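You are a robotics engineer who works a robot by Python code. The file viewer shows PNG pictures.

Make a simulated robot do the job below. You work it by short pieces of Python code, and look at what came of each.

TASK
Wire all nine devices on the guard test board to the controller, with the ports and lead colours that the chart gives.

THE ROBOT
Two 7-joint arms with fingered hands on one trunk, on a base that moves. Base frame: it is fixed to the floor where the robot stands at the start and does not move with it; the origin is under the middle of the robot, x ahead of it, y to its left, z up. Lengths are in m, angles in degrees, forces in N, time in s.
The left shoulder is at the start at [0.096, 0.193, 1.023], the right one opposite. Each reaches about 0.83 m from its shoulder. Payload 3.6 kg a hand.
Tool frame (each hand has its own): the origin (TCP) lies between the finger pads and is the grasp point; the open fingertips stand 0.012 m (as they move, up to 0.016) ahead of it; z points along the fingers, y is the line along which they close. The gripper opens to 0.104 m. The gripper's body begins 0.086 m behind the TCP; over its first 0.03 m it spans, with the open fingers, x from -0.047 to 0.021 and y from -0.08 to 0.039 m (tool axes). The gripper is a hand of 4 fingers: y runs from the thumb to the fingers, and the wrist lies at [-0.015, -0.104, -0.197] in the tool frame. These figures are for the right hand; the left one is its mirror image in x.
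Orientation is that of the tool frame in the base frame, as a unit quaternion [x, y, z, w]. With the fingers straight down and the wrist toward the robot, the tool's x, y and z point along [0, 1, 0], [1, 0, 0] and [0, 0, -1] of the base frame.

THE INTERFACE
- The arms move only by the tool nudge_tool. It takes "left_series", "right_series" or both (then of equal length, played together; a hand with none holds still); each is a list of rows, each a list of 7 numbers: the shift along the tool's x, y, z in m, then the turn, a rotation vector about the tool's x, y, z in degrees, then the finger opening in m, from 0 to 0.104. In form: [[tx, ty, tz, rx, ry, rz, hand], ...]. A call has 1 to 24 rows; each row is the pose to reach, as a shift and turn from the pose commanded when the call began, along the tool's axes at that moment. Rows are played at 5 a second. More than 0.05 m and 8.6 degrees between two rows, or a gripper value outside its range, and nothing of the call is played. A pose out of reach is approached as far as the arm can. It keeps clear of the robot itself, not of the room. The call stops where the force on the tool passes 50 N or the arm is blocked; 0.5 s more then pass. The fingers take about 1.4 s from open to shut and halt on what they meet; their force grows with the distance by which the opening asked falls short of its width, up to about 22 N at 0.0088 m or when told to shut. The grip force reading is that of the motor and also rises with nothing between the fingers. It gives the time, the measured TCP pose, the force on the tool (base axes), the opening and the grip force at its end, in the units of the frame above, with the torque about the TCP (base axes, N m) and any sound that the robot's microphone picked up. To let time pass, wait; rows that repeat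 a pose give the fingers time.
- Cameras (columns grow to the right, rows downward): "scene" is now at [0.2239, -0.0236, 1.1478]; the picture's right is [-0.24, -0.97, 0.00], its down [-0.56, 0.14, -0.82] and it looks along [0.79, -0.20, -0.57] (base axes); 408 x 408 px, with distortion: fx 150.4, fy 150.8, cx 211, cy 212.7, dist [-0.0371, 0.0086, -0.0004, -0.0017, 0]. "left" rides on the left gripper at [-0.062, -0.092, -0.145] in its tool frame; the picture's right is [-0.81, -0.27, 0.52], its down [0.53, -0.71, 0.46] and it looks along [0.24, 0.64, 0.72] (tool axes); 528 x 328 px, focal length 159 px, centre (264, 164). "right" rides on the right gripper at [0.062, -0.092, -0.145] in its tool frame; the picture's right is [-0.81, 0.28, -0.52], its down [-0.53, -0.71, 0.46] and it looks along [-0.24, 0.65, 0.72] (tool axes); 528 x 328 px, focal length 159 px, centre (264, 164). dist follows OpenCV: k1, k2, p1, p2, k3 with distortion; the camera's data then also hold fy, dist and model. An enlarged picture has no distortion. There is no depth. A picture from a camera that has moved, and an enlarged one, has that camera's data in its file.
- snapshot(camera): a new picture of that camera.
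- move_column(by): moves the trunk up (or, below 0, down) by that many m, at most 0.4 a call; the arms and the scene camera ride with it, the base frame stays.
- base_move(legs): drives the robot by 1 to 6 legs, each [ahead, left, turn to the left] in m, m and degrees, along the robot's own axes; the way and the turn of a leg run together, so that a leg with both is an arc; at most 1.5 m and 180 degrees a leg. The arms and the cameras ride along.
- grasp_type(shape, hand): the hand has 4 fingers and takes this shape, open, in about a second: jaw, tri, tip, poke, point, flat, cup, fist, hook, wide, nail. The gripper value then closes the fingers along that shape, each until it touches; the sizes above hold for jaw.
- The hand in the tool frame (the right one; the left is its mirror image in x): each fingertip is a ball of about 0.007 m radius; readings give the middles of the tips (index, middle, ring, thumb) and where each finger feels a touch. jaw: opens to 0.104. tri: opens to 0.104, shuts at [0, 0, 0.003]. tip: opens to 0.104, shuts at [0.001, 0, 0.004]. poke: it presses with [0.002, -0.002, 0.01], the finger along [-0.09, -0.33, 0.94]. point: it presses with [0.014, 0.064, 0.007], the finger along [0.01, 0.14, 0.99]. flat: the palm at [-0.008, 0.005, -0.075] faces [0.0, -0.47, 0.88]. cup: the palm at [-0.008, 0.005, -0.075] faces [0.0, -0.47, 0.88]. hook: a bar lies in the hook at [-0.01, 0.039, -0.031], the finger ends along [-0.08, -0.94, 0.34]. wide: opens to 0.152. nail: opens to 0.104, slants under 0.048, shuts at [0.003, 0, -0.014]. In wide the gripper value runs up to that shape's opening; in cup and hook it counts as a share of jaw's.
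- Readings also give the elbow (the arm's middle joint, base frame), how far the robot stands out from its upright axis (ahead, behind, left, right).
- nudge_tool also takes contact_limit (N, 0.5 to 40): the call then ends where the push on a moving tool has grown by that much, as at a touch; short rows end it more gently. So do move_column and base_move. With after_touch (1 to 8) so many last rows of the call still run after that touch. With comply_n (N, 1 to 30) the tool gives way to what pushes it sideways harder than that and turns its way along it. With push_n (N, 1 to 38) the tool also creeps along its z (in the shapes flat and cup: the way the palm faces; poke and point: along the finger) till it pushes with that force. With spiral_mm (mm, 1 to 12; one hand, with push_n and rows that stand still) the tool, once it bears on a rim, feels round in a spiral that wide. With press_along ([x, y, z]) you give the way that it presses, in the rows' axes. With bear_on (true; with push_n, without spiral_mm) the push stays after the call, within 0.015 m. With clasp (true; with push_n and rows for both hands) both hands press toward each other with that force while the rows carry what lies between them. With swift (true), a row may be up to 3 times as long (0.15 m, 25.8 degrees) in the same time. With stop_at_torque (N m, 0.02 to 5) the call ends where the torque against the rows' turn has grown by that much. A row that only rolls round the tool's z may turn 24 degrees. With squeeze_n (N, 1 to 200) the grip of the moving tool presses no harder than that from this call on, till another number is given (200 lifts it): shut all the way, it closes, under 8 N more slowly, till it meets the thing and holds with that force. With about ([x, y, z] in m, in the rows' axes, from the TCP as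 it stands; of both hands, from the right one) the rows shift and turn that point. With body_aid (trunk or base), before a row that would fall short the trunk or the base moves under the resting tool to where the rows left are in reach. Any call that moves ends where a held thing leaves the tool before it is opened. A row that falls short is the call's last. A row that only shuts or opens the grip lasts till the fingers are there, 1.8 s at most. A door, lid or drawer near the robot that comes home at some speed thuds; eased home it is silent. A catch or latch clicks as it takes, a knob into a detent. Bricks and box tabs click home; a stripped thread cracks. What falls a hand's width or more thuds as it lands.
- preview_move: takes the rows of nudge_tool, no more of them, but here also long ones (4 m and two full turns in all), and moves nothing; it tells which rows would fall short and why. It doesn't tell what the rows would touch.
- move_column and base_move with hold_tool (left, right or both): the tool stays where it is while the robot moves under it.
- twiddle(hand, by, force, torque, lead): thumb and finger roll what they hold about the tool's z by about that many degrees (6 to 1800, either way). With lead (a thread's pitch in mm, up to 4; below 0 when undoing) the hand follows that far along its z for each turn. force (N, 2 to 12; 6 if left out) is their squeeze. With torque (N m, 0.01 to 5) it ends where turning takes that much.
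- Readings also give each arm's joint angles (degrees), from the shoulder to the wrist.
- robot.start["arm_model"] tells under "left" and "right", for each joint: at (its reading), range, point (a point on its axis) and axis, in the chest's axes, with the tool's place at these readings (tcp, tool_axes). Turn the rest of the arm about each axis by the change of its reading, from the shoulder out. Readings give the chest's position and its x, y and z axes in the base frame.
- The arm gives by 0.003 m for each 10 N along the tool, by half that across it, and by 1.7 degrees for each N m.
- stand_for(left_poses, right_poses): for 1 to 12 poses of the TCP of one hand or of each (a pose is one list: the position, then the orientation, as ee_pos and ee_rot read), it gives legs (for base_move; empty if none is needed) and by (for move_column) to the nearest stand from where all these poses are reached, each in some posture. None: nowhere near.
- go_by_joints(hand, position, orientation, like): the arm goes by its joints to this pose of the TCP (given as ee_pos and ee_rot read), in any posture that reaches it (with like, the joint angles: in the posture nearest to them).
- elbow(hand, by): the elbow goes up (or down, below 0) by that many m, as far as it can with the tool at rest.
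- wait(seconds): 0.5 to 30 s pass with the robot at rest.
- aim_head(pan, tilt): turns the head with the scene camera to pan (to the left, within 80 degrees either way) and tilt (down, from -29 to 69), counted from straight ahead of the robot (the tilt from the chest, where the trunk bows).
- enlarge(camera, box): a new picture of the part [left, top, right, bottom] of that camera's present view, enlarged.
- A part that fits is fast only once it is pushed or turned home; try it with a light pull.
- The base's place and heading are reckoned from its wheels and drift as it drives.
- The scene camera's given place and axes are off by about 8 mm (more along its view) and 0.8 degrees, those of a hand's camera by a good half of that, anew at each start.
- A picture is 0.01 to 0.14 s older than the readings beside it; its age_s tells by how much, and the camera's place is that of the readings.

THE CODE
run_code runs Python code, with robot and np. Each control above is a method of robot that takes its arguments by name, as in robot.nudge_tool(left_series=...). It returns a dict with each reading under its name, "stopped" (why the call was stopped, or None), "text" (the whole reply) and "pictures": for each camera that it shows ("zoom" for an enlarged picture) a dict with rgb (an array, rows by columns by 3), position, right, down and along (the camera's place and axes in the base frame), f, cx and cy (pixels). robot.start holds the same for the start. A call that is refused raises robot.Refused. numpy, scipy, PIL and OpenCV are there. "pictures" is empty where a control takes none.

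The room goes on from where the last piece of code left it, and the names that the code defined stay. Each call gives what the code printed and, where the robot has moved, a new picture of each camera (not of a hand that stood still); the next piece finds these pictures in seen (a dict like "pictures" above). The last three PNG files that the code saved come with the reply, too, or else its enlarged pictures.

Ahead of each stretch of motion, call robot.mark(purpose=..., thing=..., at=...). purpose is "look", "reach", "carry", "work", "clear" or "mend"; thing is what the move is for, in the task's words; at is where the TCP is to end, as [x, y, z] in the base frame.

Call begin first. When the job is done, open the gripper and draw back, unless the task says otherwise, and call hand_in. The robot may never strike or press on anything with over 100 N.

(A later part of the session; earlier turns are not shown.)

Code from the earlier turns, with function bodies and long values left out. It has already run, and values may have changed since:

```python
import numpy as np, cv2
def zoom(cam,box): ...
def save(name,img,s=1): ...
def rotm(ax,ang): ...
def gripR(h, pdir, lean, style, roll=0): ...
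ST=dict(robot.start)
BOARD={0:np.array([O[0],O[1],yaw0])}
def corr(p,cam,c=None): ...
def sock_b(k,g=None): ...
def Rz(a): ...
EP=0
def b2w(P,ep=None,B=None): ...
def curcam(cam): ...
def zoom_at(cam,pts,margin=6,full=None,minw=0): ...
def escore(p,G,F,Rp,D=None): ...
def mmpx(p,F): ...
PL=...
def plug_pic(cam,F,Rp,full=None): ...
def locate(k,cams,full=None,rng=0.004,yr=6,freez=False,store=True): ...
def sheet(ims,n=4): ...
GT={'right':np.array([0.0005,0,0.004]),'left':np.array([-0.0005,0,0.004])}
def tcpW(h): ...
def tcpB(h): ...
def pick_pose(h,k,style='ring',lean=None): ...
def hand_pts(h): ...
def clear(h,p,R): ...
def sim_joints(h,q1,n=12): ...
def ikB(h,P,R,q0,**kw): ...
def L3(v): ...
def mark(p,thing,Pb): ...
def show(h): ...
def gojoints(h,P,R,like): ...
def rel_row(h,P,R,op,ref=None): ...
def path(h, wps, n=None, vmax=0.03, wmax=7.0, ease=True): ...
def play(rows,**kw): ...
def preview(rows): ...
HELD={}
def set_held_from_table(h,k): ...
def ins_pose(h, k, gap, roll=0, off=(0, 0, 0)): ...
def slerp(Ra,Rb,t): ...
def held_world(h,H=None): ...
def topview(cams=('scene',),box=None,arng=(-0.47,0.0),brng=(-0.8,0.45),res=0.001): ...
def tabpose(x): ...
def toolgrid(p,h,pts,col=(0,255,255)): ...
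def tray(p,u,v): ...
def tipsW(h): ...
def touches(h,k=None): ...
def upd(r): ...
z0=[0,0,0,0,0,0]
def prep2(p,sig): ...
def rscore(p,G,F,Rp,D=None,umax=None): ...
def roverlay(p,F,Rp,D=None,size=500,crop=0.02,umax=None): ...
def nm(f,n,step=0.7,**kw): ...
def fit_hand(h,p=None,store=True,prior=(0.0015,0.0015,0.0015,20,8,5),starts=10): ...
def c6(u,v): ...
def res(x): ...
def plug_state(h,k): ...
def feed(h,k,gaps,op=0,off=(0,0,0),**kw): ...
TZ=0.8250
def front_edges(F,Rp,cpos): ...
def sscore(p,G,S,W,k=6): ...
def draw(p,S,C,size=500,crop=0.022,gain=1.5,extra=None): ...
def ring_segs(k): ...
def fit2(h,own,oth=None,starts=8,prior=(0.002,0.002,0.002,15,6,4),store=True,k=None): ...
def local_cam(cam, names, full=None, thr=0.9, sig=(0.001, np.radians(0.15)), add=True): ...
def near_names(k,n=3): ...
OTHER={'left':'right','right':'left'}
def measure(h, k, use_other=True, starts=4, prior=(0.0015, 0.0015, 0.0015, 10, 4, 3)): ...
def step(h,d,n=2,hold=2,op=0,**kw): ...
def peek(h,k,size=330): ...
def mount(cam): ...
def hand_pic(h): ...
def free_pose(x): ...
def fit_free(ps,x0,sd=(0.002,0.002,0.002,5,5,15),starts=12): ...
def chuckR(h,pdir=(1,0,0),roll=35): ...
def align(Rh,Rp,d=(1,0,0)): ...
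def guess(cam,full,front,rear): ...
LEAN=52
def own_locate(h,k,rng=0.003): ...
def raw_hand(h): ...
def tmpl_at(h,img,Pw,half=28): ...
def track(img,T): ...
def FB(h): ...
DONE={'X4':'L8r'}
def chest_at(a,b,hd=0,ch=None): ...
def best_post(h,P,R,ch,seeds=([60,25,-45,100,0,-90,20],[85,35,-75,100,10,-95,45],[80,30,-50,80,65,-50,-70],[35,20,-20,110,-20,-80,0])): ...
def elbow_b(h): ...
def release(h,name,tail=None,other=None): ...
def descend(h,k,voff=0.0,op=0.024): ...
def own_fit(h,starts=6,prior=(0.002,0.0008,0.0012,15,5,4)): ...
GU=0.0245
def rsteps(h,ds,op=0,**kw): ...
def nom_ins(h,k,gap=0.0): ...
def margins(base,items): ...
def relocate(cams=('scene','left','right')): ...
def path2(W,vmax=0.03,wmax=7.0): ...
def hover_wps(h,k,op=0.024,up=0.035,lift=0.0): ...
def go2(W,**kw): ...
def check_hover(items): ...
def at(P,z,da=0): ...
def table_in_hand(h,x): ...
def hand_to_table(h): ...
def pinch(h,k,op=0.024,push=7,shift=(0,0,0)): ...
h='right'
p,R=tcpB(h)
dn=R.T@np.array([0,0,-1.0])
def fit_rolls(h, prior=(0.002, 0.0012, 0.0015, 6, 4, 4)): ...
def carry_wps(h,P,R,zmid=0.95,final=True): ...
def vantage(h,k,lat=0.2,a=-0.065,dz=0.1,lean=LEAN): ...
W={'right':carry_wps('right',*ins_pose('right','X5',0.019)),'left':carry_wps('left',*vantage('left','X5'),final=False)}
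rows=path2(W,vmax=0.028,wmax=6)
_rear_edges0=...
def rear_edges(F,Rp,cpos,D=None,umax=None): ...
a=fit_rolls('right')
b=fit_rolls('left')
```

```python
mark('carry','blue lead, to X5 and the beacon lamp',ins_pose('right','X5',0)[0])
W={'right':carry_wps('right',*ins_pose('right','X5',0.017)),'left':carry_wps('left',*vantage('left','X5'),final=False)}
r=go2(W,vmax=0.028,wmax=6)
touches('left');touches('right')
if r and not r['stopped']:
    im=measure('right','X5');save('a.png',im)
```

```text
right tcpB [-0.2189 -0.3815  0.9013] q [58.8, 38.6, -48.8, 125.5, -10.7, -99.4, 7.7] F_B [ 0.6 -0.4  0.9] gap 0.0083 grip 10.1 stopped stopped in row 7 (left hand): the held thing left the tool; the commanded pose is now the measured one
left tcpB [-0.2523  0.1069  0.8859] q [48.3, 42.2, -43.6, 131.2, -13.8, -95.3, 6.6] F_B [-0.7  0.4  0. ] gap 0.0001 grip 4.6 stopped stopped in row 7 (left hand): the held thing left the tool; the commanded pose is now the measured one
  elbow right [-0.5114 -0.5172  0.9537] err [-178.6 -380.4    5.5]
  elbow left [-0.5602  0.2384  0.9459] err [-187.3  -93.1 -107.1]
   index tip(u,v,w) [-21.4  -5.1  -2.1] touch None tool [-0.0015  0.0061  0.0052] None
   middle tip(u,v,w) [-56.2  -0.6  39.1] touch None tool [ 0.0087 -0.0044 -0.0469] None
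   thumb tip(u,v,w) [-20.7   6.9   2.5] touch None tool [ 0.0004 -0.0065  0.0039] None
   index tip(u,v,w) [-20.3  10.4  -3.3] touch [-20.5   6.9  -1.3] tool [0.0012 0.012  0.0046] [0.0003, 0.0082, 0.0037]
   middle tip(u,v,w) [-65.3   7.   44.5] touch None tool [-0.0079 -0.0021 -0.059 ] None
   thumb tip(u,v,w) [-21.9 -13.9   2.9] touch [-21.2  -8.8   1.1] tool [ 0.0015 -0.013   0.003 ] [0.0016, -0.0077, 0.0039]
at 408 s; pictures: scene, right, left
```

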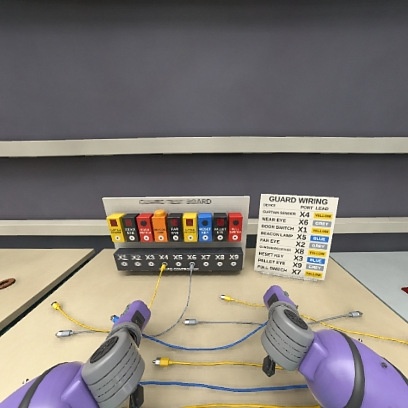

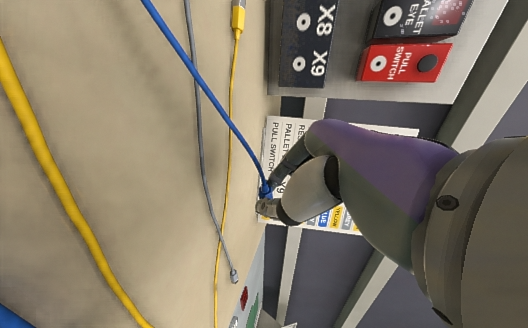

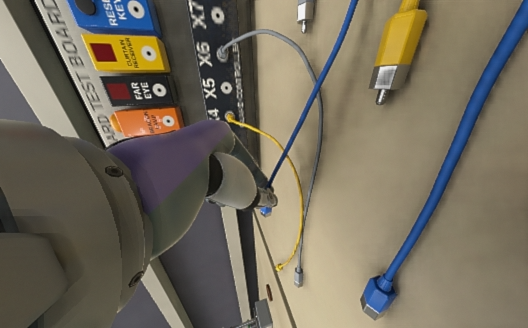

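```python
a=zoom('left',[216,168,316,230])['rgb']
p,R=tcpW('left')
b=zoom_at('scene',[p],margin=20)['rgb']
c=zoom_at('right',[p],margin=20)
save('a.png',a,2);save('b.png',b,2)
if c is not None: save('c.png',c['rgb'],2)
print(r['text'])
```

```text
clock: 407.5
left_ee_pos: [0.9653, 0.2654, 0.8859]
left_ee_rot: [0.832, 0.336, 0.409, -0.164]
left_contact_force: [-0.5, 0.7, 0.0]
left_wrist_torque: [0.01, -0.04, -0.01]
left_finger_gap: 0.0001
left_grasp_force: 4.6
left_shape: tip
left_fingertips: [[-0.0015, 0.0061, 0.0052], [0.0087, -0.0044, -0.0469], [0.0248, -0.0068, -0.0546], [0.0004, -0.0065, 0.0039]]
left_joint angles: [48.3, 42.2, -43.6, 131.2, -13.8, -95.3, 6.6]
left_elbow: [0.7414, 0.5143, 0.9459]
right_ee_pos: [0.79, -0.1917, 0.9013]
right_ee_rot: [0.662, 0.606, -0.325, 0.298]
right_contact_force: [0.4, -0.6, 0.9]
right_wrist_torque: [0.03, -0.04, -0.02]
right_finger_gap: 0.0083
right_grasp_force: 10.1
right_shape: tip
right_fingertips: [[0.0012, 0.012, 0.0046], [-0.0079, -0.0021, -0.059], [-0.0245, -0.004, -0.0666], [0.0015, -0.013, 0.003]]
right_touch: [[0.0003, 0.0082, 0.0037], -, -, [0.0016, -0.0077, 0.0039]]
right_joint angles: [58.8, 38.6, -48.8, 125.5, -10.7, -99.4, 7.7]
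right_elbow: [0.4675, -0.1916, 0.9537]
left joints allow a turn about the tool's z of: [220.0, -160.0]
right joints allow a turn about the tool's z of: [150.0, -220.0]
trunk travel left (down, up): [-0.401, 0.136]
robot x, y, heading: [0.4192, 0.2343, -24.5]
stands out: [0.539, 0.26, 0.462, 0.446]
chest position: [0.4703, 0.2145, 1.178]
chest axes: [[0.8017, -0.3658, -0.4727], [0.4155, 0.9096, 0.001], [0.4296, -0.1972, 0.8812]]
head pan, tilt: [-0.1, 20.0]
stopped in row 7 (left hand): the held thing left the tool; the commanded pose is now the measured one
at 408 s; pictures: a.png, b.png
```

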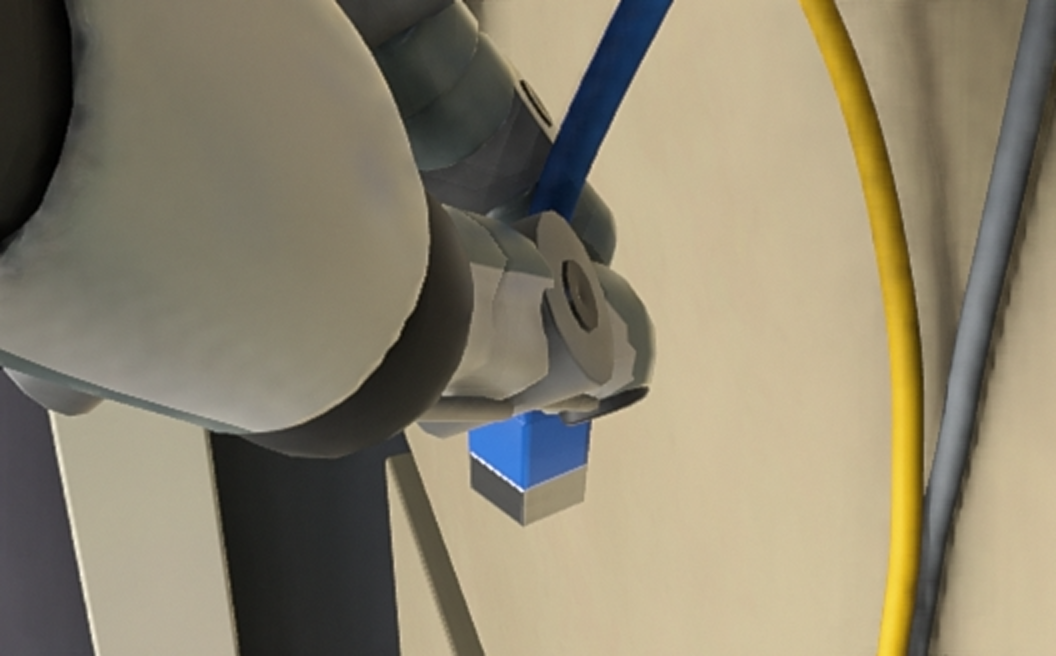

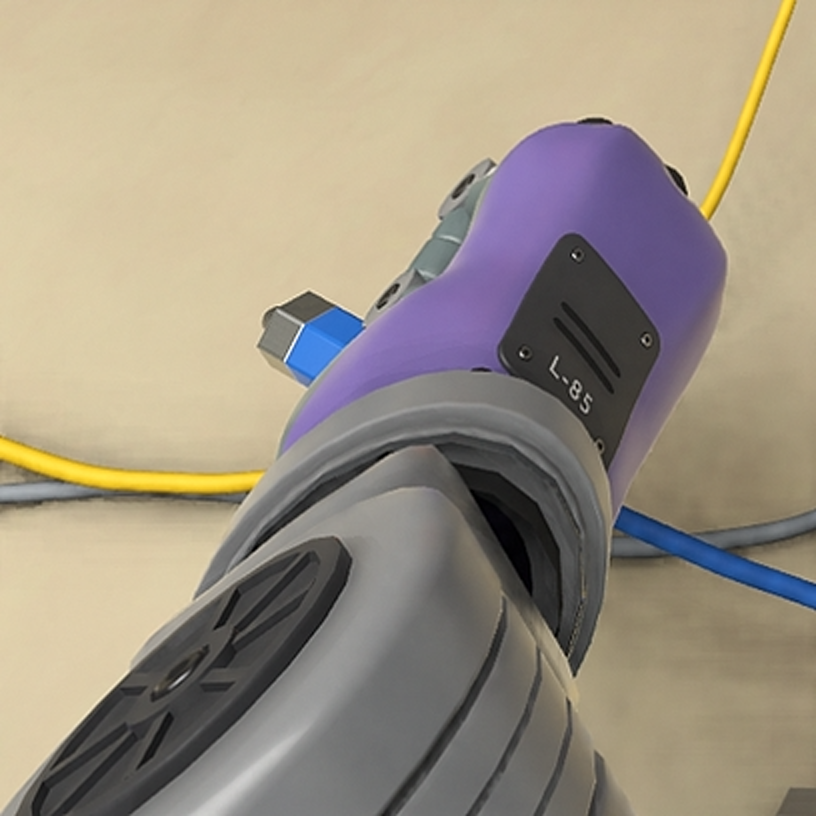

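```python
h='left';p0,R0=tcpB(h);R=gripR(h,[np.cos(np.radians(85)),np.sin(np.radians(85)),0],LEAN,'ring');P=np.array([-0.281,0.092,0.8325])
mark('mend','blue lead, left plug',P)
rows=path(h,[(np.array([-0.277,0.094,0.862]),R,0),(P,R,0)],vmax=0.012,wmax=5)
rows+=[rel_row(h,P,R,0.012),rel_row(h,P,R,0.024),rel_row(h,P,R,0.024)]
r=play({h:rows});touches('right')
a=zoom('left',[216,168,316,230])['rgb'];p,R=tcpW('left');b=zoom_at('scene',[p],margin=20)['rgb']
save('a.png',a,2);save('b.png',b,2)
```

```text
left tcpB [-0.2796  0.0929  0.833 ] q [45.6, 31.0, -48.6, 121.7, -28.1, -105.9, 14.8] F_B [ 0.2 -0.   0.8] gap 0.0227 grip 0.0 stopped None
   index tip(u,v,w) [-20.3  10.4  -3.3] touch [-19.7   6.7  -0.8] tool [0.0012 0.012  0.0046] [-0.0005, 0.0079, 0.0041]
   middle tip(u,v,w) [-65.3   7.   44.5] touch None tool [-0.0079 -0.0021 -0.059 ] None
   thumb tip(u,v,w) [-21.1 -13.5   5. ] touch [-21.1  -8.9   1.6] tool [-0.0007 -0.0131  0.0023] [0.0011, -0.0079, 0.0037]
at 411 s; pictures: scene, left, a.png, b.png
```

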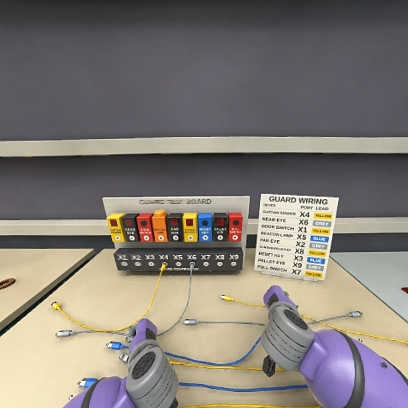

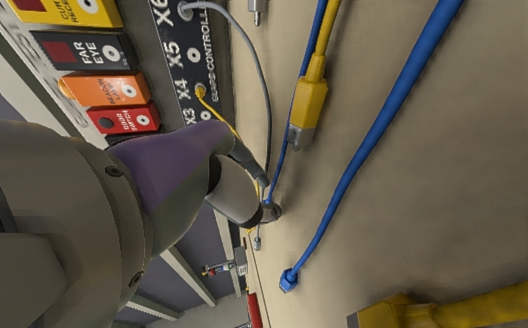

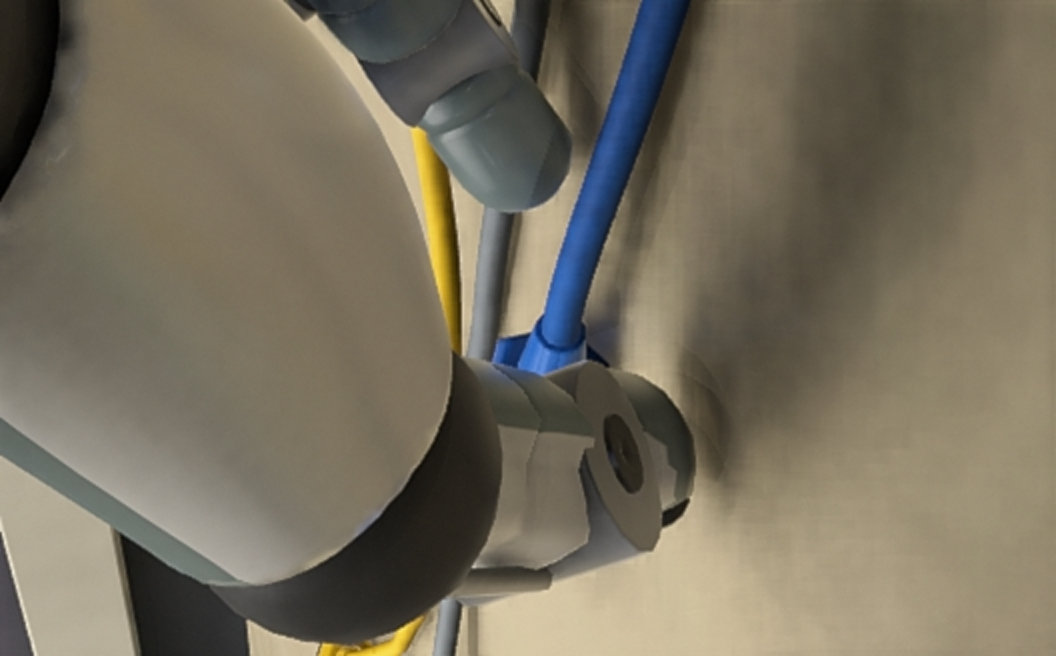

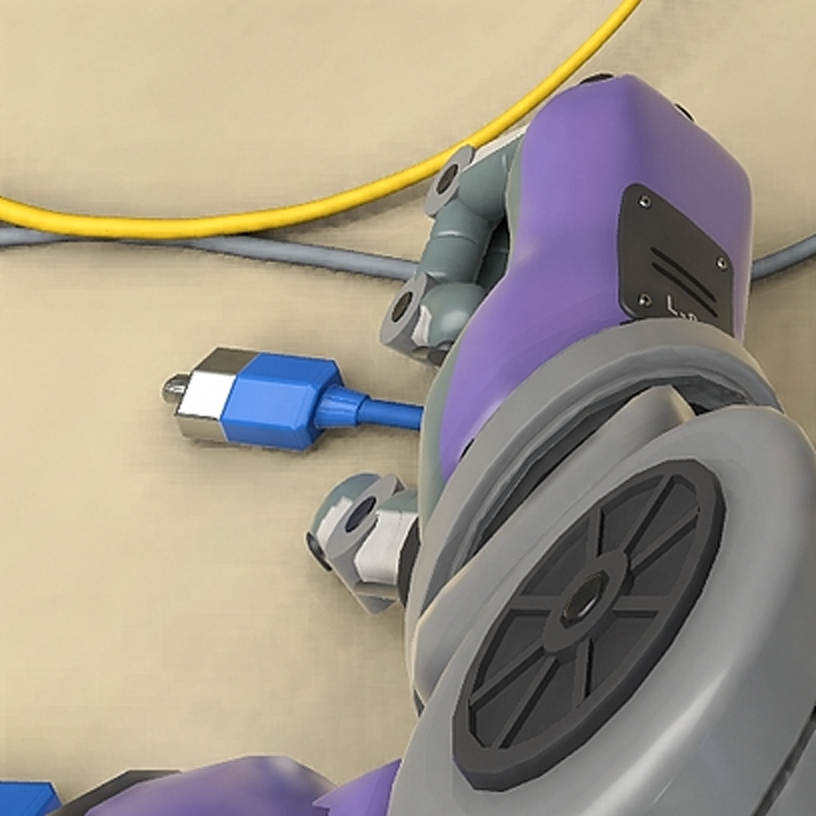

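```python
h='left';k='L5l'
PL[k]=[-0.272,0.152,85]
ims,x=locate(k,['scene'],rng=0.008);save('a.png',sheet(ims,2))
def lift(h,dz=0.024,n=4):
    return rsteps(h,[[0,0,dz*f] for f in (0.12,0.35,0.68,1.0)])
if abs(x[2]-85)<8:
    Pg,Rg=pick_pose(h,k);Pg[2]=0.8305;p0,R0=tcpB(h)
    rows=[rel_row(h,p0+(Pg-p0)*np.array([min(1,t*2),t,t*t]),slerp(R0,Rg,t),0.024) for t in (0.15,0.4,0.7,0.92,1,1)]
    play({h:rows});touches(h,k)
    HELD[h]=table_in_hand(h,PL[k]);b=own_fit(h,prior=(0.002,0.002,0.002,10,2,3));print(hand_to_table(h));save('b.png',b)
```

```text
L5l [-0.272   0.1516 84.4473] score 0.66 moved [ 0.  -0.4]
left tcpB [-0.2775  0.1248  0.8295] q [44.3, 36.4, -46.1, 122.2, -24.3, -102.1, 16.7] F_B [ 0.3 -1.1  3.9] gap 0.0248 grip 0.1 stopped None
   index tip(u,v,w) [-23.7 -15.7   1.5] touch [-18.6 -17.5  -5.2] tool [-0.0001  0.0186  0.0046] [-0.0023, 0.0205, 0.0127]
   middle tip(u,v,w) [-58.5   5.7  40.5] touch None tool [ 0.0091 -0.0029 -0.0468] None
   thumb tip(u,v,w) [-24.7  23.2   2.2] touch [-19.9  26.4  -5.1] tool [-0.0003 -0.0203  0.0035] [-0.0031, -0.0234, 0.0118]
   fit [0.57 0.  ] shift [0.1 2.  0.6] roll,pitch,yaw [ 0.8  0.4 -1.3] pin tip moves [0.1 1.3 0.4]
   fit [0.57 0.  ] shift [0.1 1.9 0.6] roll,pitch,yaw [ 0.8  0.4 -1.2] pin tip moves [0.1 1.2 0.4]
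   index tip(u,v,w) [-23.3 -17.6   1.1] touch [-18.2 -19.5  -5.5] tool [-0.0001  0.0186  0.0046] [-0.0023, 0.0205, 0.0127]
   middle tip(u,v,w) [-58.9   3.5  39.6] touch None tool [ 0.0091 -0.0029 -0.0468] None
   thumb tip(u,v,w) [-25.2  21.2   1.2] touch [-20.4  24.4  -6.1] tool [-0.0003 -0.0203  0.0035] [-0.0031, -0.0234, 0.0118]
([np.float64(-0.27341568075489325), np.float64(0.15180949375145783), np.float64(83.19711089873648)], np.float64(0.82545253975955), np.float64(-0.4273805462717327))
at 413 s; pictures: scene, left, a.png, b.png
```

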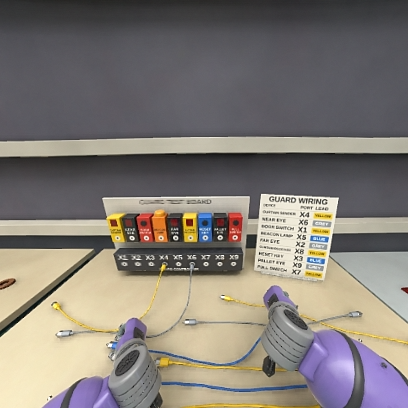

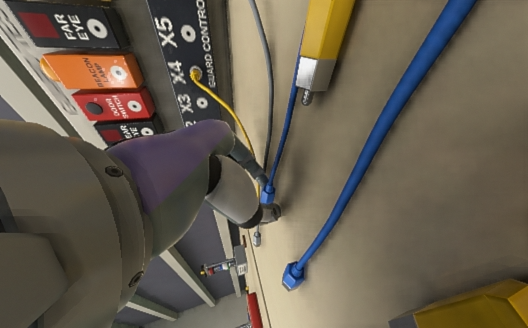

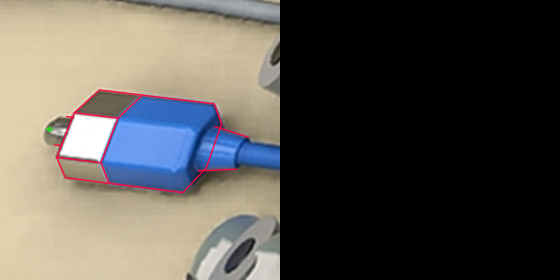

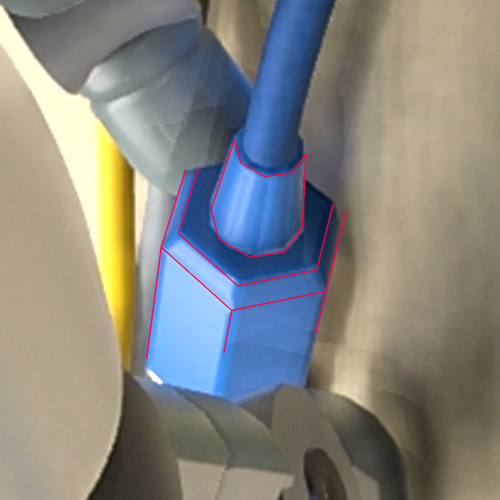

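```python
PL[k]=[-0.2730,0.1517,84]
def pinch(h,k,op=0.024,push=3.5,shift=(0,0,0),pre=3):
    p,R=tcpB(h);dn=R.T@np.array([0,0,-1.0]);s=R.T@np.array(shift,float)
    row=lambda f,o:[float(v) for v in s*f]+[0,0,0,o]
    r=play({h:[row(0.7,op)]+[row(1,op)]*(pre-1)+[row(1,0.0)]*3},push_n=push,press_along=L3(dn),squeeze_n=200);touches(h,k)
    p,R=tcpB(h);a,b,y=PL[k];F=R.T@(np.array([a,b,TZ])-p);Rp=R.T@Rz(np.radians(y))
    G=F-Rp[:,0]*GU;G=G+Rp[:,1]*((GT[h]-G)@Rp[:,1])+Rp[:,2]*((GT[h]-G)@Rp[:,2]-0.001)
    HELD[h]=(G+Rp[:,0]*(GU-0.001),Rp);return r
pinch(h,k,shift=(0.0005,0.002,0),pre=2)
def held_ok(h): return 0.005<ST[h+'_finger_gap']<0.016 and ST[h+'_grasp_force']>8 and ST.get(h+'_touch') and ST[h+'_touch'][0] is not None and ST[h+'_touch'][3] is not None
if ST['left_grasp_force']>15:
    lift(h);save('a.png',fit_rolls(h));touches(h)
```

```text
left tcpB [-0.2766  0.1278  0.83  ] q [44.1, 36.9, -45.8, 122.3, -24.3, -101.6, 16.9] F_B [-1.4  0.2  2.7] gap 0.0086 grip 22.2 stopped None
   index tip(u,v,w) [-21.5 -10.1   1.7] touch [-20.2  -7.5   2.2] tool [-0.0011  0.0112  0.004 ] [0.0001, 0.0086, 0.0047]
   middle tip(u,v,w) [-58.8   3.9  41.5] touch None tool [ 0.0074 -0.0031 -0.0498] None
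   thumb tip(u,v,w) [-22.4  15.    3.6] touch [-21.6   9.6   0.9] tool [ 0.0001 -0.0139  0.0023] [-0.0016, -0.0085, 0.0046]
left tcpB [-0.2755  0.1271  0.8528] q [45.8, 36.8, -44.4, 125.3, -22.8, -104.6, 13.9] F_B [-0.1  0.6  0.6] gap 0.0074 grip 10.4 stopped None
   roll start 0 score 0.627 F [ 8.9 -0.1 21.1] axis [0.571 0.072 0.818] roll -4
   roll start 12 score 0.651 F [10.5 -1.6 20.8] axis [0.605 0.027 0.796] roll -8
   roll start -12 score 0.580 F [ 9.5 -1.2 22.6] axis [0.572 0.023 0.82 ] roll 5
   index tip(u,v,w) [-19.3 -12.7  -1.8] touch [-19.5  -8.9  -0.5] tool [-0.0014  0.0107  0.0052] [-0.0009, 0.0068, 0.0046]
   middle tip(u,v,w) [-63.9  -7.4  45.5] touch None tool [ 0.0085 -0.0022 -0.058 ] None
   thumb tip(u,v,w) [-21.6  11.2   3.2] touch [-20.6   6.6   1.1] tool [-0.0011 -0.0137  0.0028] [-0.0017, -0.0088, 0.0044]
at 416 s; pictures: scene, left, a.png
```

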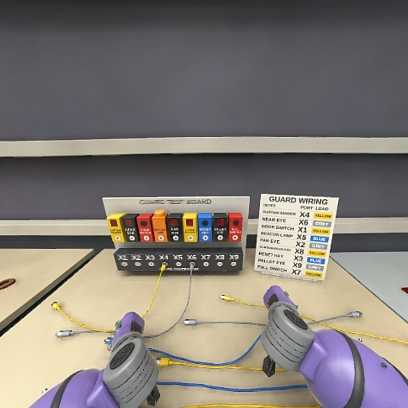

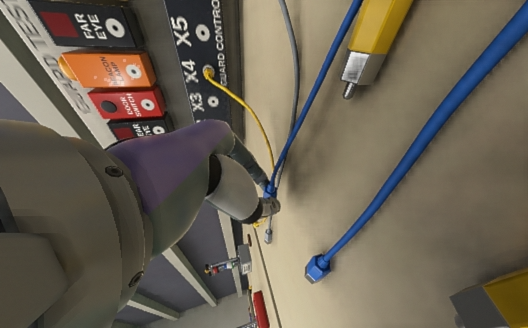

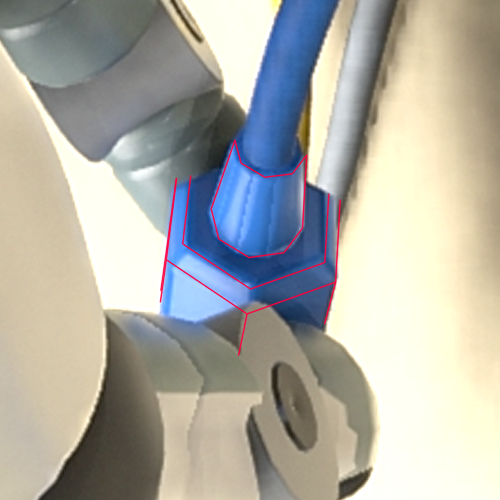

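```python
a=fit_rolls('right')
def carry_wps(h,P,R,zmid=0.95,final=True):
    p0,R0=tcpB(h);mid=p0+(P-p0)*0.5;mid[0]=min(mid[0],-0.14);mid[2]=max(zmid,mid[2])
    w=[(mid,slerp(R0,R,0.58),0)]
    if final: w.append((P+[-0.03,0,0.004],R,0))
    return w+[(P,R,0)]
mark('carry','blue lead, to X5 and the beacon lamp',ins_pose('right','X5',0)[0])
W={'right':carry_wps('right',*ins_pose('right','X5',0.017)),'left':carry_wps('left',*vantage('left','X5'),final=False)}
r=go2(W,vmax=0.024,wmax=5.5)
touches('left');touches('right')
if r and not r['stopped']:
    im=measure('right','X5');save('a.png',im)
```

```text
roll start 0 score 0.660 F [-11.9   1.3  20.4] axis [-0.612  0.022  0.791] roll 12
   roll start 12 score 0.659 F [-11.9   1.3  20.4] axis [-0.612  0.022  0.791] roll 12
   roll start -12 score 0.645 F [-11.6   0.8  20.5] axis [-0.607  0.015  0.795] roll 8
right tcpB [-0.0418 -0.0018  0.8955] q [89.4, 1.8, -67.1, 62.1, 37.5, -34.5, -45.4] F_B [-0.3 -0.3 -0.4] gap 0.0091 grip 10.0 stopped None
left tcpB [-0.0677  0.2015  0.9951] q [81.4, 56.0, -36.2, 72.4, 105.3, -57.8, -112.5] F_B [-0.4  0.1  0.3] gap 0.0065 grip 9.7 stopped None
  elbow right [-0.3806 -0.3203  1.0272] err [-1.3 -1.1 -0.6]
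  elbow left [-0.4966  0.2976  1.0718] err [-2.7  1.5  2.1]
   index tip(u,v,w) [-19.  -14.1  -1. ] touch [-19.7  -9.6   0.8] tool [-0.0005  0.012   0.0048] [0.0001, 0.0073, 0.0036]
   middle tip(u,v,w) [-65.2  -8.3  46. ] touch None tool [ 0.0082 -0.0014 -0.0594] None
   thumb tip(u,v,w) [-21.2  10.2   2. ] touch [-21.5   5.9   0.7] tool [-0.0017 -0.0125  0.0038] [-0.0025, -0.0081, 0.0039]
   index tip(u,v,w) [-19.1  11.4  -3.1] touch [-20.4   7.8  -1.5] tool [0.0005 0.0126 0.0055] [0.0006, 0.0088, 0.0041]
   middle tip(u,v,w) [-65.3   7.4  44.9] touch None tool [-0.0079 -0.0021 -0.059 ] None
   thumb tip(u,v,w) [-22.6 -12.3   3.7] touch [-22.5  -7.1   1.3] tool [ 0.0009 -0.012   0.0021] [0.0019, -0.0065, 0.0028]
   right {'X2': [-0.0, -0.1]} -> d [ 0.1  0.  -0. ] [-0.    0.01  0.  ] res 0.01
   left {'X2': [-0.2, 1.0], 'X3': [-0.1, 1.1], 'X5': [0.2, 1.4]} -> d [ 0.5  0.  -0.1] [0.03 0.09 0.04] res 0.08
   fit [0.52 0.41] shift [ 2.2  2.  -2. ] roll,pitch,yaw [ 4.7 -2.1 -3. ] pin tip moves [ 2.1  0.3 -0.8]
   fit [0.52 0.4 ] shift [ 2.3  1.9 -2. ] roll,pitch,yaw [ 7.4 -2.2 -3.3] pin tip moves [ 2.2  0.1 -0.8]
   face gap 16.2 mm pin tip off (b,z) [-0.4 -1.3] axis (b,z) deg [-3.   1.5]
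at 420 s; pictures: scene, right, left, a.png
```

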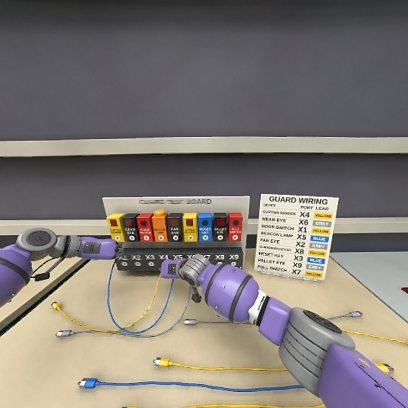

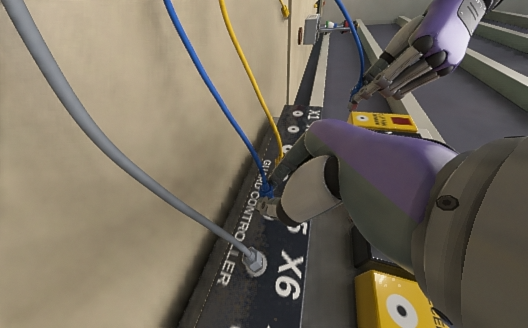

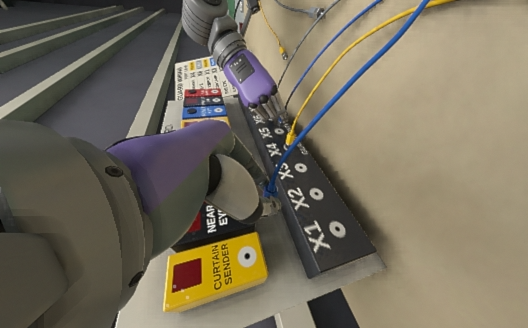

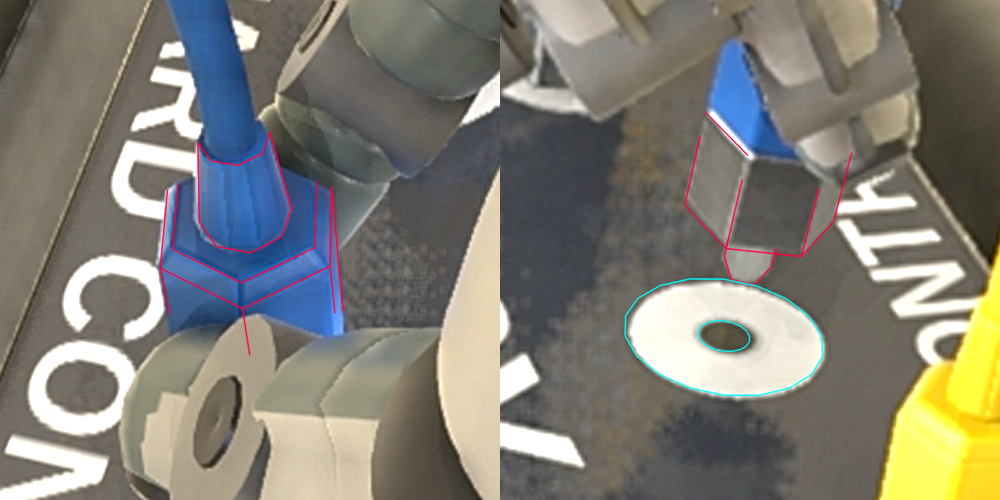

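```python
def pin_off(h,k):
    p,R=tcpB(h);F,Rp=HELD[h];Fb=p+R@F;u=R@Rp[:,0];s=sock_b(k)
    return s[0]-Fb[0],(Fb+u*0.008-s)[1:],u
def enter(h,k,to=0.0035,lim=5.5,extra=(0,0)):
    g,o,u=pin_off(h,k);o=-o+np.array(extra);ds=[]
    a1=max(0.001,g-0.0115)
    ds+=[[a1*0.5,*(o*0.7)],[a1,*o]]
    n=int(np.ceil((g-to-a1)/0.0025))
    for i in range(1,n+1):
        a=a1+(g-to-a1)*i/n;ds.append([a,o[0],o[1]+0.25*max(0,0.007-(g-a))])
    ds.append(ds[-1])
    r=rsteps(h,ds,contact_limit=lim);touches(h);plug_state(h,k);return r
h='right';k='X5'
mark('work','blue lead, press plug into X5',ins_pose(h,k,0.0)[0])
enter(h,k);save('a.png',peek(h,k))
```

```text
right tcpB [-0.031  -0.0007  0.8976] q [91.0, 0.4, -67.5, 57.8, 41.2, -32.9, -48.5] F_B [-4.2 -0.4 -1.2] gap 0.0095 grip 21.9 stopped None
   index tip(u,v,w) [-23.7   8.1  -2.3] touch [-22.9   6.3  -0.6] tool [0.0023 0.0116 0.0045] [0.001, 0.0094, 0.0044]
   middle tip(u,v,w) [-66.    7.   48.1] touch None tool [-0.0079 -0.0021 -0.059 ] None
   thumb tip(u,v,w) [-23.2 -12.8   8.2] touch [-22.2  -8.2   5. ] tool [-0.0007 -0.0114  0.0016] [-0.0001, -0.0061, 0.0037]
   face gap 5.4 mm pin tip off (b,z) [0.7 0.7] axis (b,z) deg [-3.1  1.3]
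at 423 s; pictures: scene, right, a.png
```

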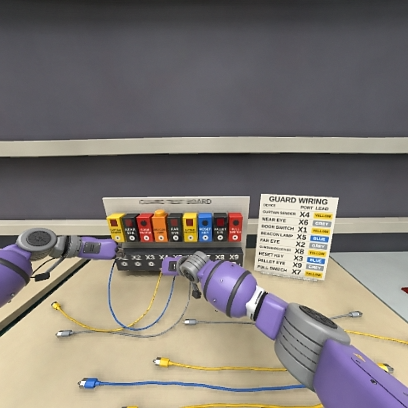

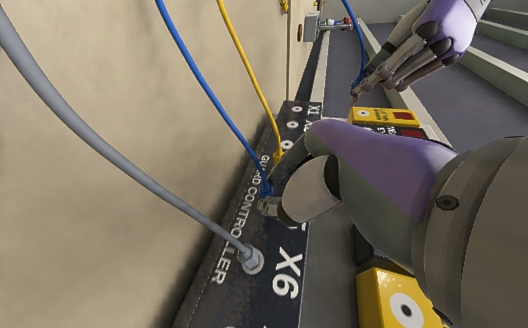

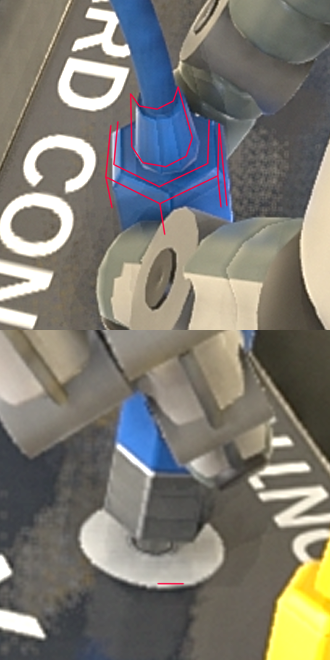

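```python
def press(h,k,d=0.0095,up=0.0025,lim=13,db=0):
    r=rsteps(h,[[d*f,db*f,up*g] for f,g in ((0.27,0.3),(0.53,0.58),(0.79,0.83),(1,1),(1,1))],contact_limit=lim)
    touches(h);plug_state(h,k);return 'snap' in r['text']
def pull(h,k):
    f=-FB(h)[0];d=0.0032+f*0.0005
    r=rsteps(h,[[-d*0.5,0,-0.0008],[-d,0,-0.0015],[-d,0,-0.0015],[-d,0,-0.0015]])
    return FB(h)[0]
if press(h,k):
    print('pull',pull(h,k))
save('a.png',peek(h,k))
```

```text
right tcpB [-0.0264  0.0029  0.8995] q [92.1, -0.8, -67.7, 54.9, 44.2, -31.9, -51.0] F_B [-15.    0.1  -0.4] gap 0.0088 grip 22.0 stopped None
   index tip(u,v,w) [-23.7   8.1  -2.3] touch [-23.3   6.4  -1.4] tool [0.0023 0.0116 0.0045] [0.0018, 0.0097, 0.0045]
   middle tip(u,v,w) [-66.    7.   48.1] touch None tool [-0.0079 -0.0021 -0.059 ] None
   thumb tip(u,v,w) [-25.6 -13.2   4.9] touch [-25.3  -8.3   2.4] tool [ 0.0033 -0.0108  0.0019] [0.0038, -0.0054, 0.0029]
   face gap 0.9 mm pin tip off (b,z) [4.4 2.4] axis (b,z) deg [-2.8  0.9]
at 424 s; pictures: scene, right, a.png
```

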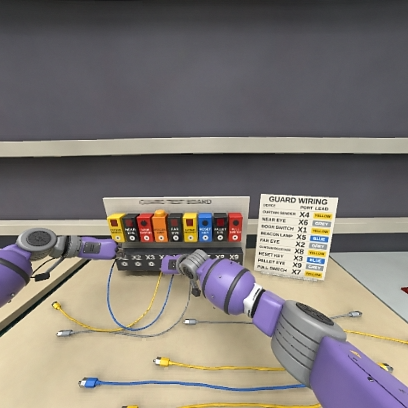

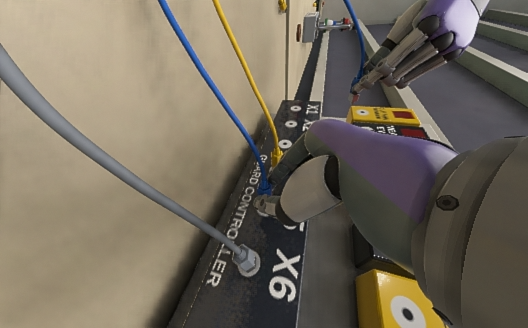

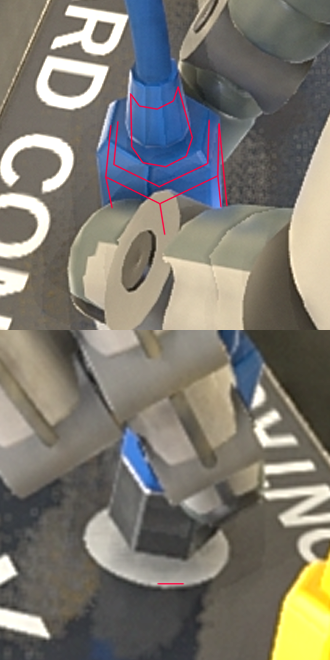

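```python
def measure_in(h,k,use_other=True,g0=0.004):
    # plug whose pin is in the hole: gap, yaw, pitch, roll about the hole's mouth
    ps=[];s=sock_b(k)
    for cam in [h]+([OTHER[h]] if use_other else []):
        full=curcam(cam);c,n=local_cam(cam,[x for x in near_names(k) if x!=k and x not in DONE],full,add=False)
        z=zoom(cam,[212,168,312,230] if h=='right' else [216,168,316,230]) if cam==h else zoom_at(cam,[b2w(s),b2w(s-[0.03,0,0])],margin=10,full=full)
        ps.append(None if z is None else corr(z,cam,c))
    p,R=tcpB(h);Rp0=R@HELD[h][1];roll0=np.degrees(np.arctan2(Rp0[2,1],Rp0[1,1]));RB=Rz(BOARD[EP][2])
    def pose(x):
        Rp=Rz(np.radians(x[1]))@rotm([0,1,0],-np.radians(x[2]))@rotm([1,0,0],np.radians(x[3]))
        return b2w(s+[0,x[4],x[5]]-Rp[:,0]*x[0]),RB@Rp
    def cost(x,G):
        F,Rp=pose(x);c=sscore(ps[0],G[0],*rear_edges(F,Rp,ps[0]['position']))
        if len(ps)>1 and ps[1] is not None:
            S,W=front_edges(F,Rp,ps[1]['position']);c+=sscore(ps[1],G[1],S[:-5],W[:-5],k=3)
        return -c+0.004*(((x[3]-roll0)/10)**2+(x[4]/0.0006)**2+(x[5]/0.0006)**2+(x[1]/12)**2+(x[2]/12)**2)
    Gs=[[prep2(q,max(0.8,t*mmpx(q,b2w(s)))) if q is not None else None for q in ps] for t in (0.8,0.4,0.22)]
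    cs=sorted([(cost([g,y,pt,roll0,0,0],Gs[0]),g,y,pt) for g in (0.001,0.003,0.005,0.007) for y in range(-12,13,3) for pt in range(-12,13,3)])
    st=np.array([1e-3,3,3,5,5e-4,5e-4]);out=[]
    for c in cs[:5]:
        x=np.r_[c[1:],roll0,0,0]
        for G in Gs: o=nm(lambda t:cost(x+t*st,G),6,0.6,maxfev=250);x=x+o.x*st
        out.append((o.fun,x))
    out.sort(key=lambda t:t[0])
    for c,x in out[:2]: print('   in-hole fit %.2f gap %.1f yaw %.1f pitch %.1f roll %.0f'%(-c,x[0]*1e3,x[1],x[2],x[3]),np.round(x[4:]*1e3,1))
    x=out[0][1];F,Rp=pose(x);ims=[draw(ps[0],rear_edges(F,Rp,ps[0]['position'])[0],F-Rp[:,0]*0.028)]
    if len(ps)>1 and ps[1] is not None: ims.append(draw(ps[1],front_edges(F,Rp,ps[1]['position'])[0][:-5],F,crop=0.028))
    return x,np.hstack(ims)
x,im=measure_in(h,k);save('a.png',im)
```

```text
right {'X2': [-1.3, 0.0], 'X3': [-1.3, 0.3]} -> d [-0.2 -0.9  0.3] [0.01 0.04 0.09] res 0.16
   left {'X2': [0.3, 0.1], 'X3': [0.3, 0.3]} -> d [ 0.  -0.2  0.2] [0.02 0.01 0.02] res 0.10
   in-hole fit 0.75 gap 4.5 yaw -7.3 pitch 0.4 roll 24 [0.5 0.5]
   in-hole fit 0.74 gap 4.3 yaw -6.4 pitch -0.1 roll 23 [1.2 0.2]
at 424 s; pictures: a.png
```

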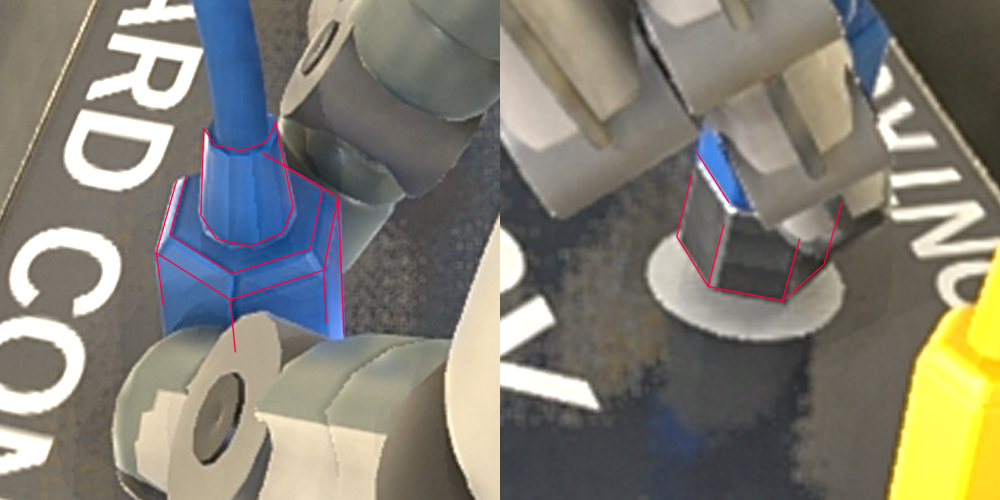

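```python
r=rsteps(h,[[0,-0.0015,0],[0,-0.003,0],[0,-0.0042,0],[0,-0.0042,0],[0,-0.0042,0]])
touches(h)
if 'snap' in r['text']: print('pull',pull(h,k))
x,im=measure_in(h,k);save('a.png',im)
```

```text
right tcpB [-0.026   0.001   0.8995] q [92.1, -0.4, -67.7, 55.3, 44.7, -31.8, -51.4] F_B [-15.4   3.1   0.6] gap 0.0087 grip 22.2 stopped None
   index tip(u,v,w) [-23.1   8.7  -2. ] touch [-23.7   5.   -0.6] tool [0.0016 0.0121 0.0047] [0.0018, 0.0082, 0.004]
   middle tip(u,v,w) [-66.    7.   48.1] touch None tool [-0.0079 -0.0021 -0.059 ] None
   thumb tip(u,v,w) [-25.6 -13.2   4.9] touch [-24.8  -8.9   2.6] tool [ 0.0033 -0.0108  0.0019] [0.0035, -0.006, 0.0033]
   right {'X2': [-0.1, 0.4], 'X3': [0.0, 0.5]} -> d [-0.6  0.  -0.1] [0.02 0.01 0.05] res 0.13
   left {'X2': [0.3, 0.1], 'X3': [0.3, 0.3]} -> d [ 0.  -0.2  0.2] [0.02 0.01 0.01] res 0.10
   in-hole fit 0.73 gap 3.4 yaw -5.8 pitch -2.1 roll 23 [0.7 0.1]
   in-hole fit 0.72 gap 3.6 yaw -6.4 pitch -0.6 roll 20 [0.2 0.8]
at 425 s; pictures: scene, a.png
```

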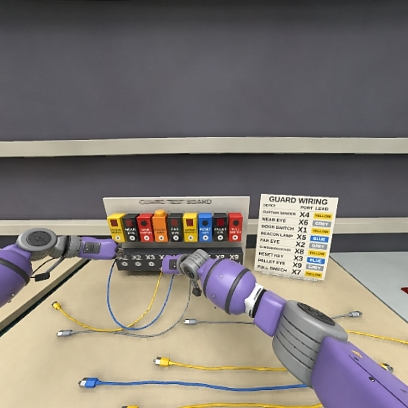

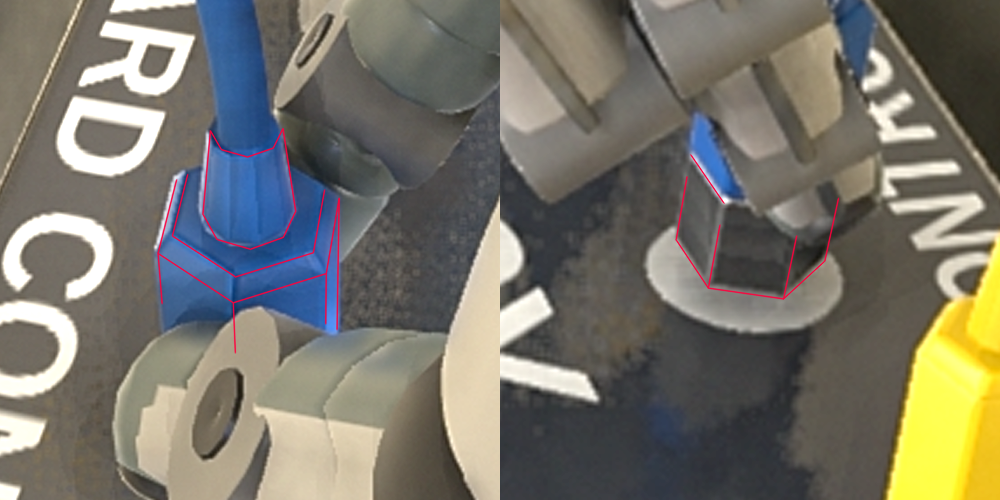

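```python
r=rsteps(h,[[-0.001,-0.001,0],[-0.0015,-0.002,0],[-0.001,-0.003,0],[0,-0.003,0],[0,-0.003,0],[0,-0.003,0]])
touches(h)
x,im=measure_in(h,k);save('a.png',im)
```

```text
>>> heard: snap
right tcpB [-0.0245 -0.003   0.8996] q [92.1, 0.2, -67.7, 55.4, 45.3, -31.7, -52.0] F_B [-11.1   5.   -1.9] gap 0.0081 grip 22.4 stopped None
   index tip(u,v,w) [-23.1   8.7  -2. ] touch [-23.8   6.   -0.4] tool [0.0016 0.0121 0.0047] [0.0015, 0.0091, 0.0036]
   middle tip(u,v,w) [-66.    7.   48.1] touch None tool [-0.0079 -0.0021 -0.059 ] None
   thumb tip(u,v,w) [-24.1 -12.5   7.9] touch [-23.7  -8.1   5.3] tool [ 0.     -0.011   0.0011] [0.0006, -0.006, 0.0023]
   right {'X2': [-0.6, -0.2], 'X3': [-0.2, -0.0]} -> d [-0.3  0.1 -0.4] [0.06 0.06 0.06] res 0.16
   left {'X2': [0.6, -0.0], 'X3': [0.5, 0.1]} -> d [-0.1 -0.3  0.3] [ 0.02 -0.01  0.  ] res 0.07
   in-hole fit 0.79 gap 0.7 yaw 3.7 pitch -3.3 roll 16 [0.3 0.2]
   in-hole fit 0.79 gap 0.7 yaw 3.6 pitch -3.3 roll 16 [0.2 0.2]
at 426 s; pictures: scene, right, a.png
```

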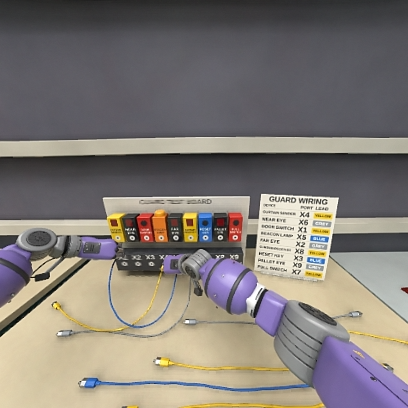

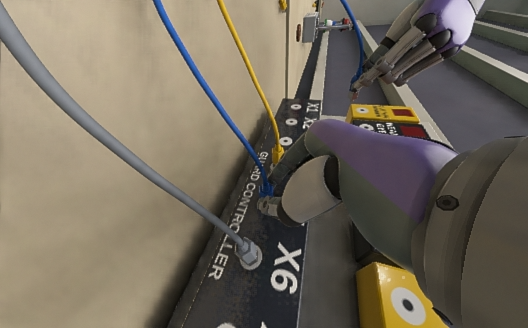

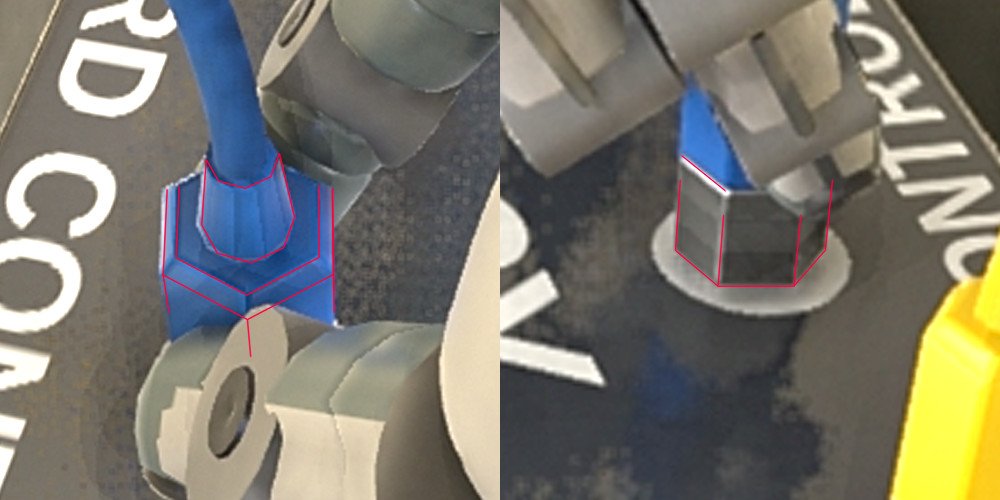

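```python
def pull(h,k):
    F=FB(h);f=-F[0]+3.2;sg=1 if h=='right' else -1
    d=np.array([-f/1.55,F[1]/1.5+0.08*f*sg,F[2]/1.5-0.13*f])*1e-3
    r=rsteps(h,[d*0.5,d,d,d]);return FB(h)[0]
f=pull(h,k);save('a.png',peek(h,k))
print(f)
```

```text
right tcpB [-0.026  -0.0037  0.897 ] q [91.1, 0.5, -67.3, 57.2, 41.9, -32.3, -49.5] F_B [6.2 2.  0.9] gap 0.0076 grip 22.2 stopped None
6.232576341091605
at 427 s; pictures: scene, a.png
```

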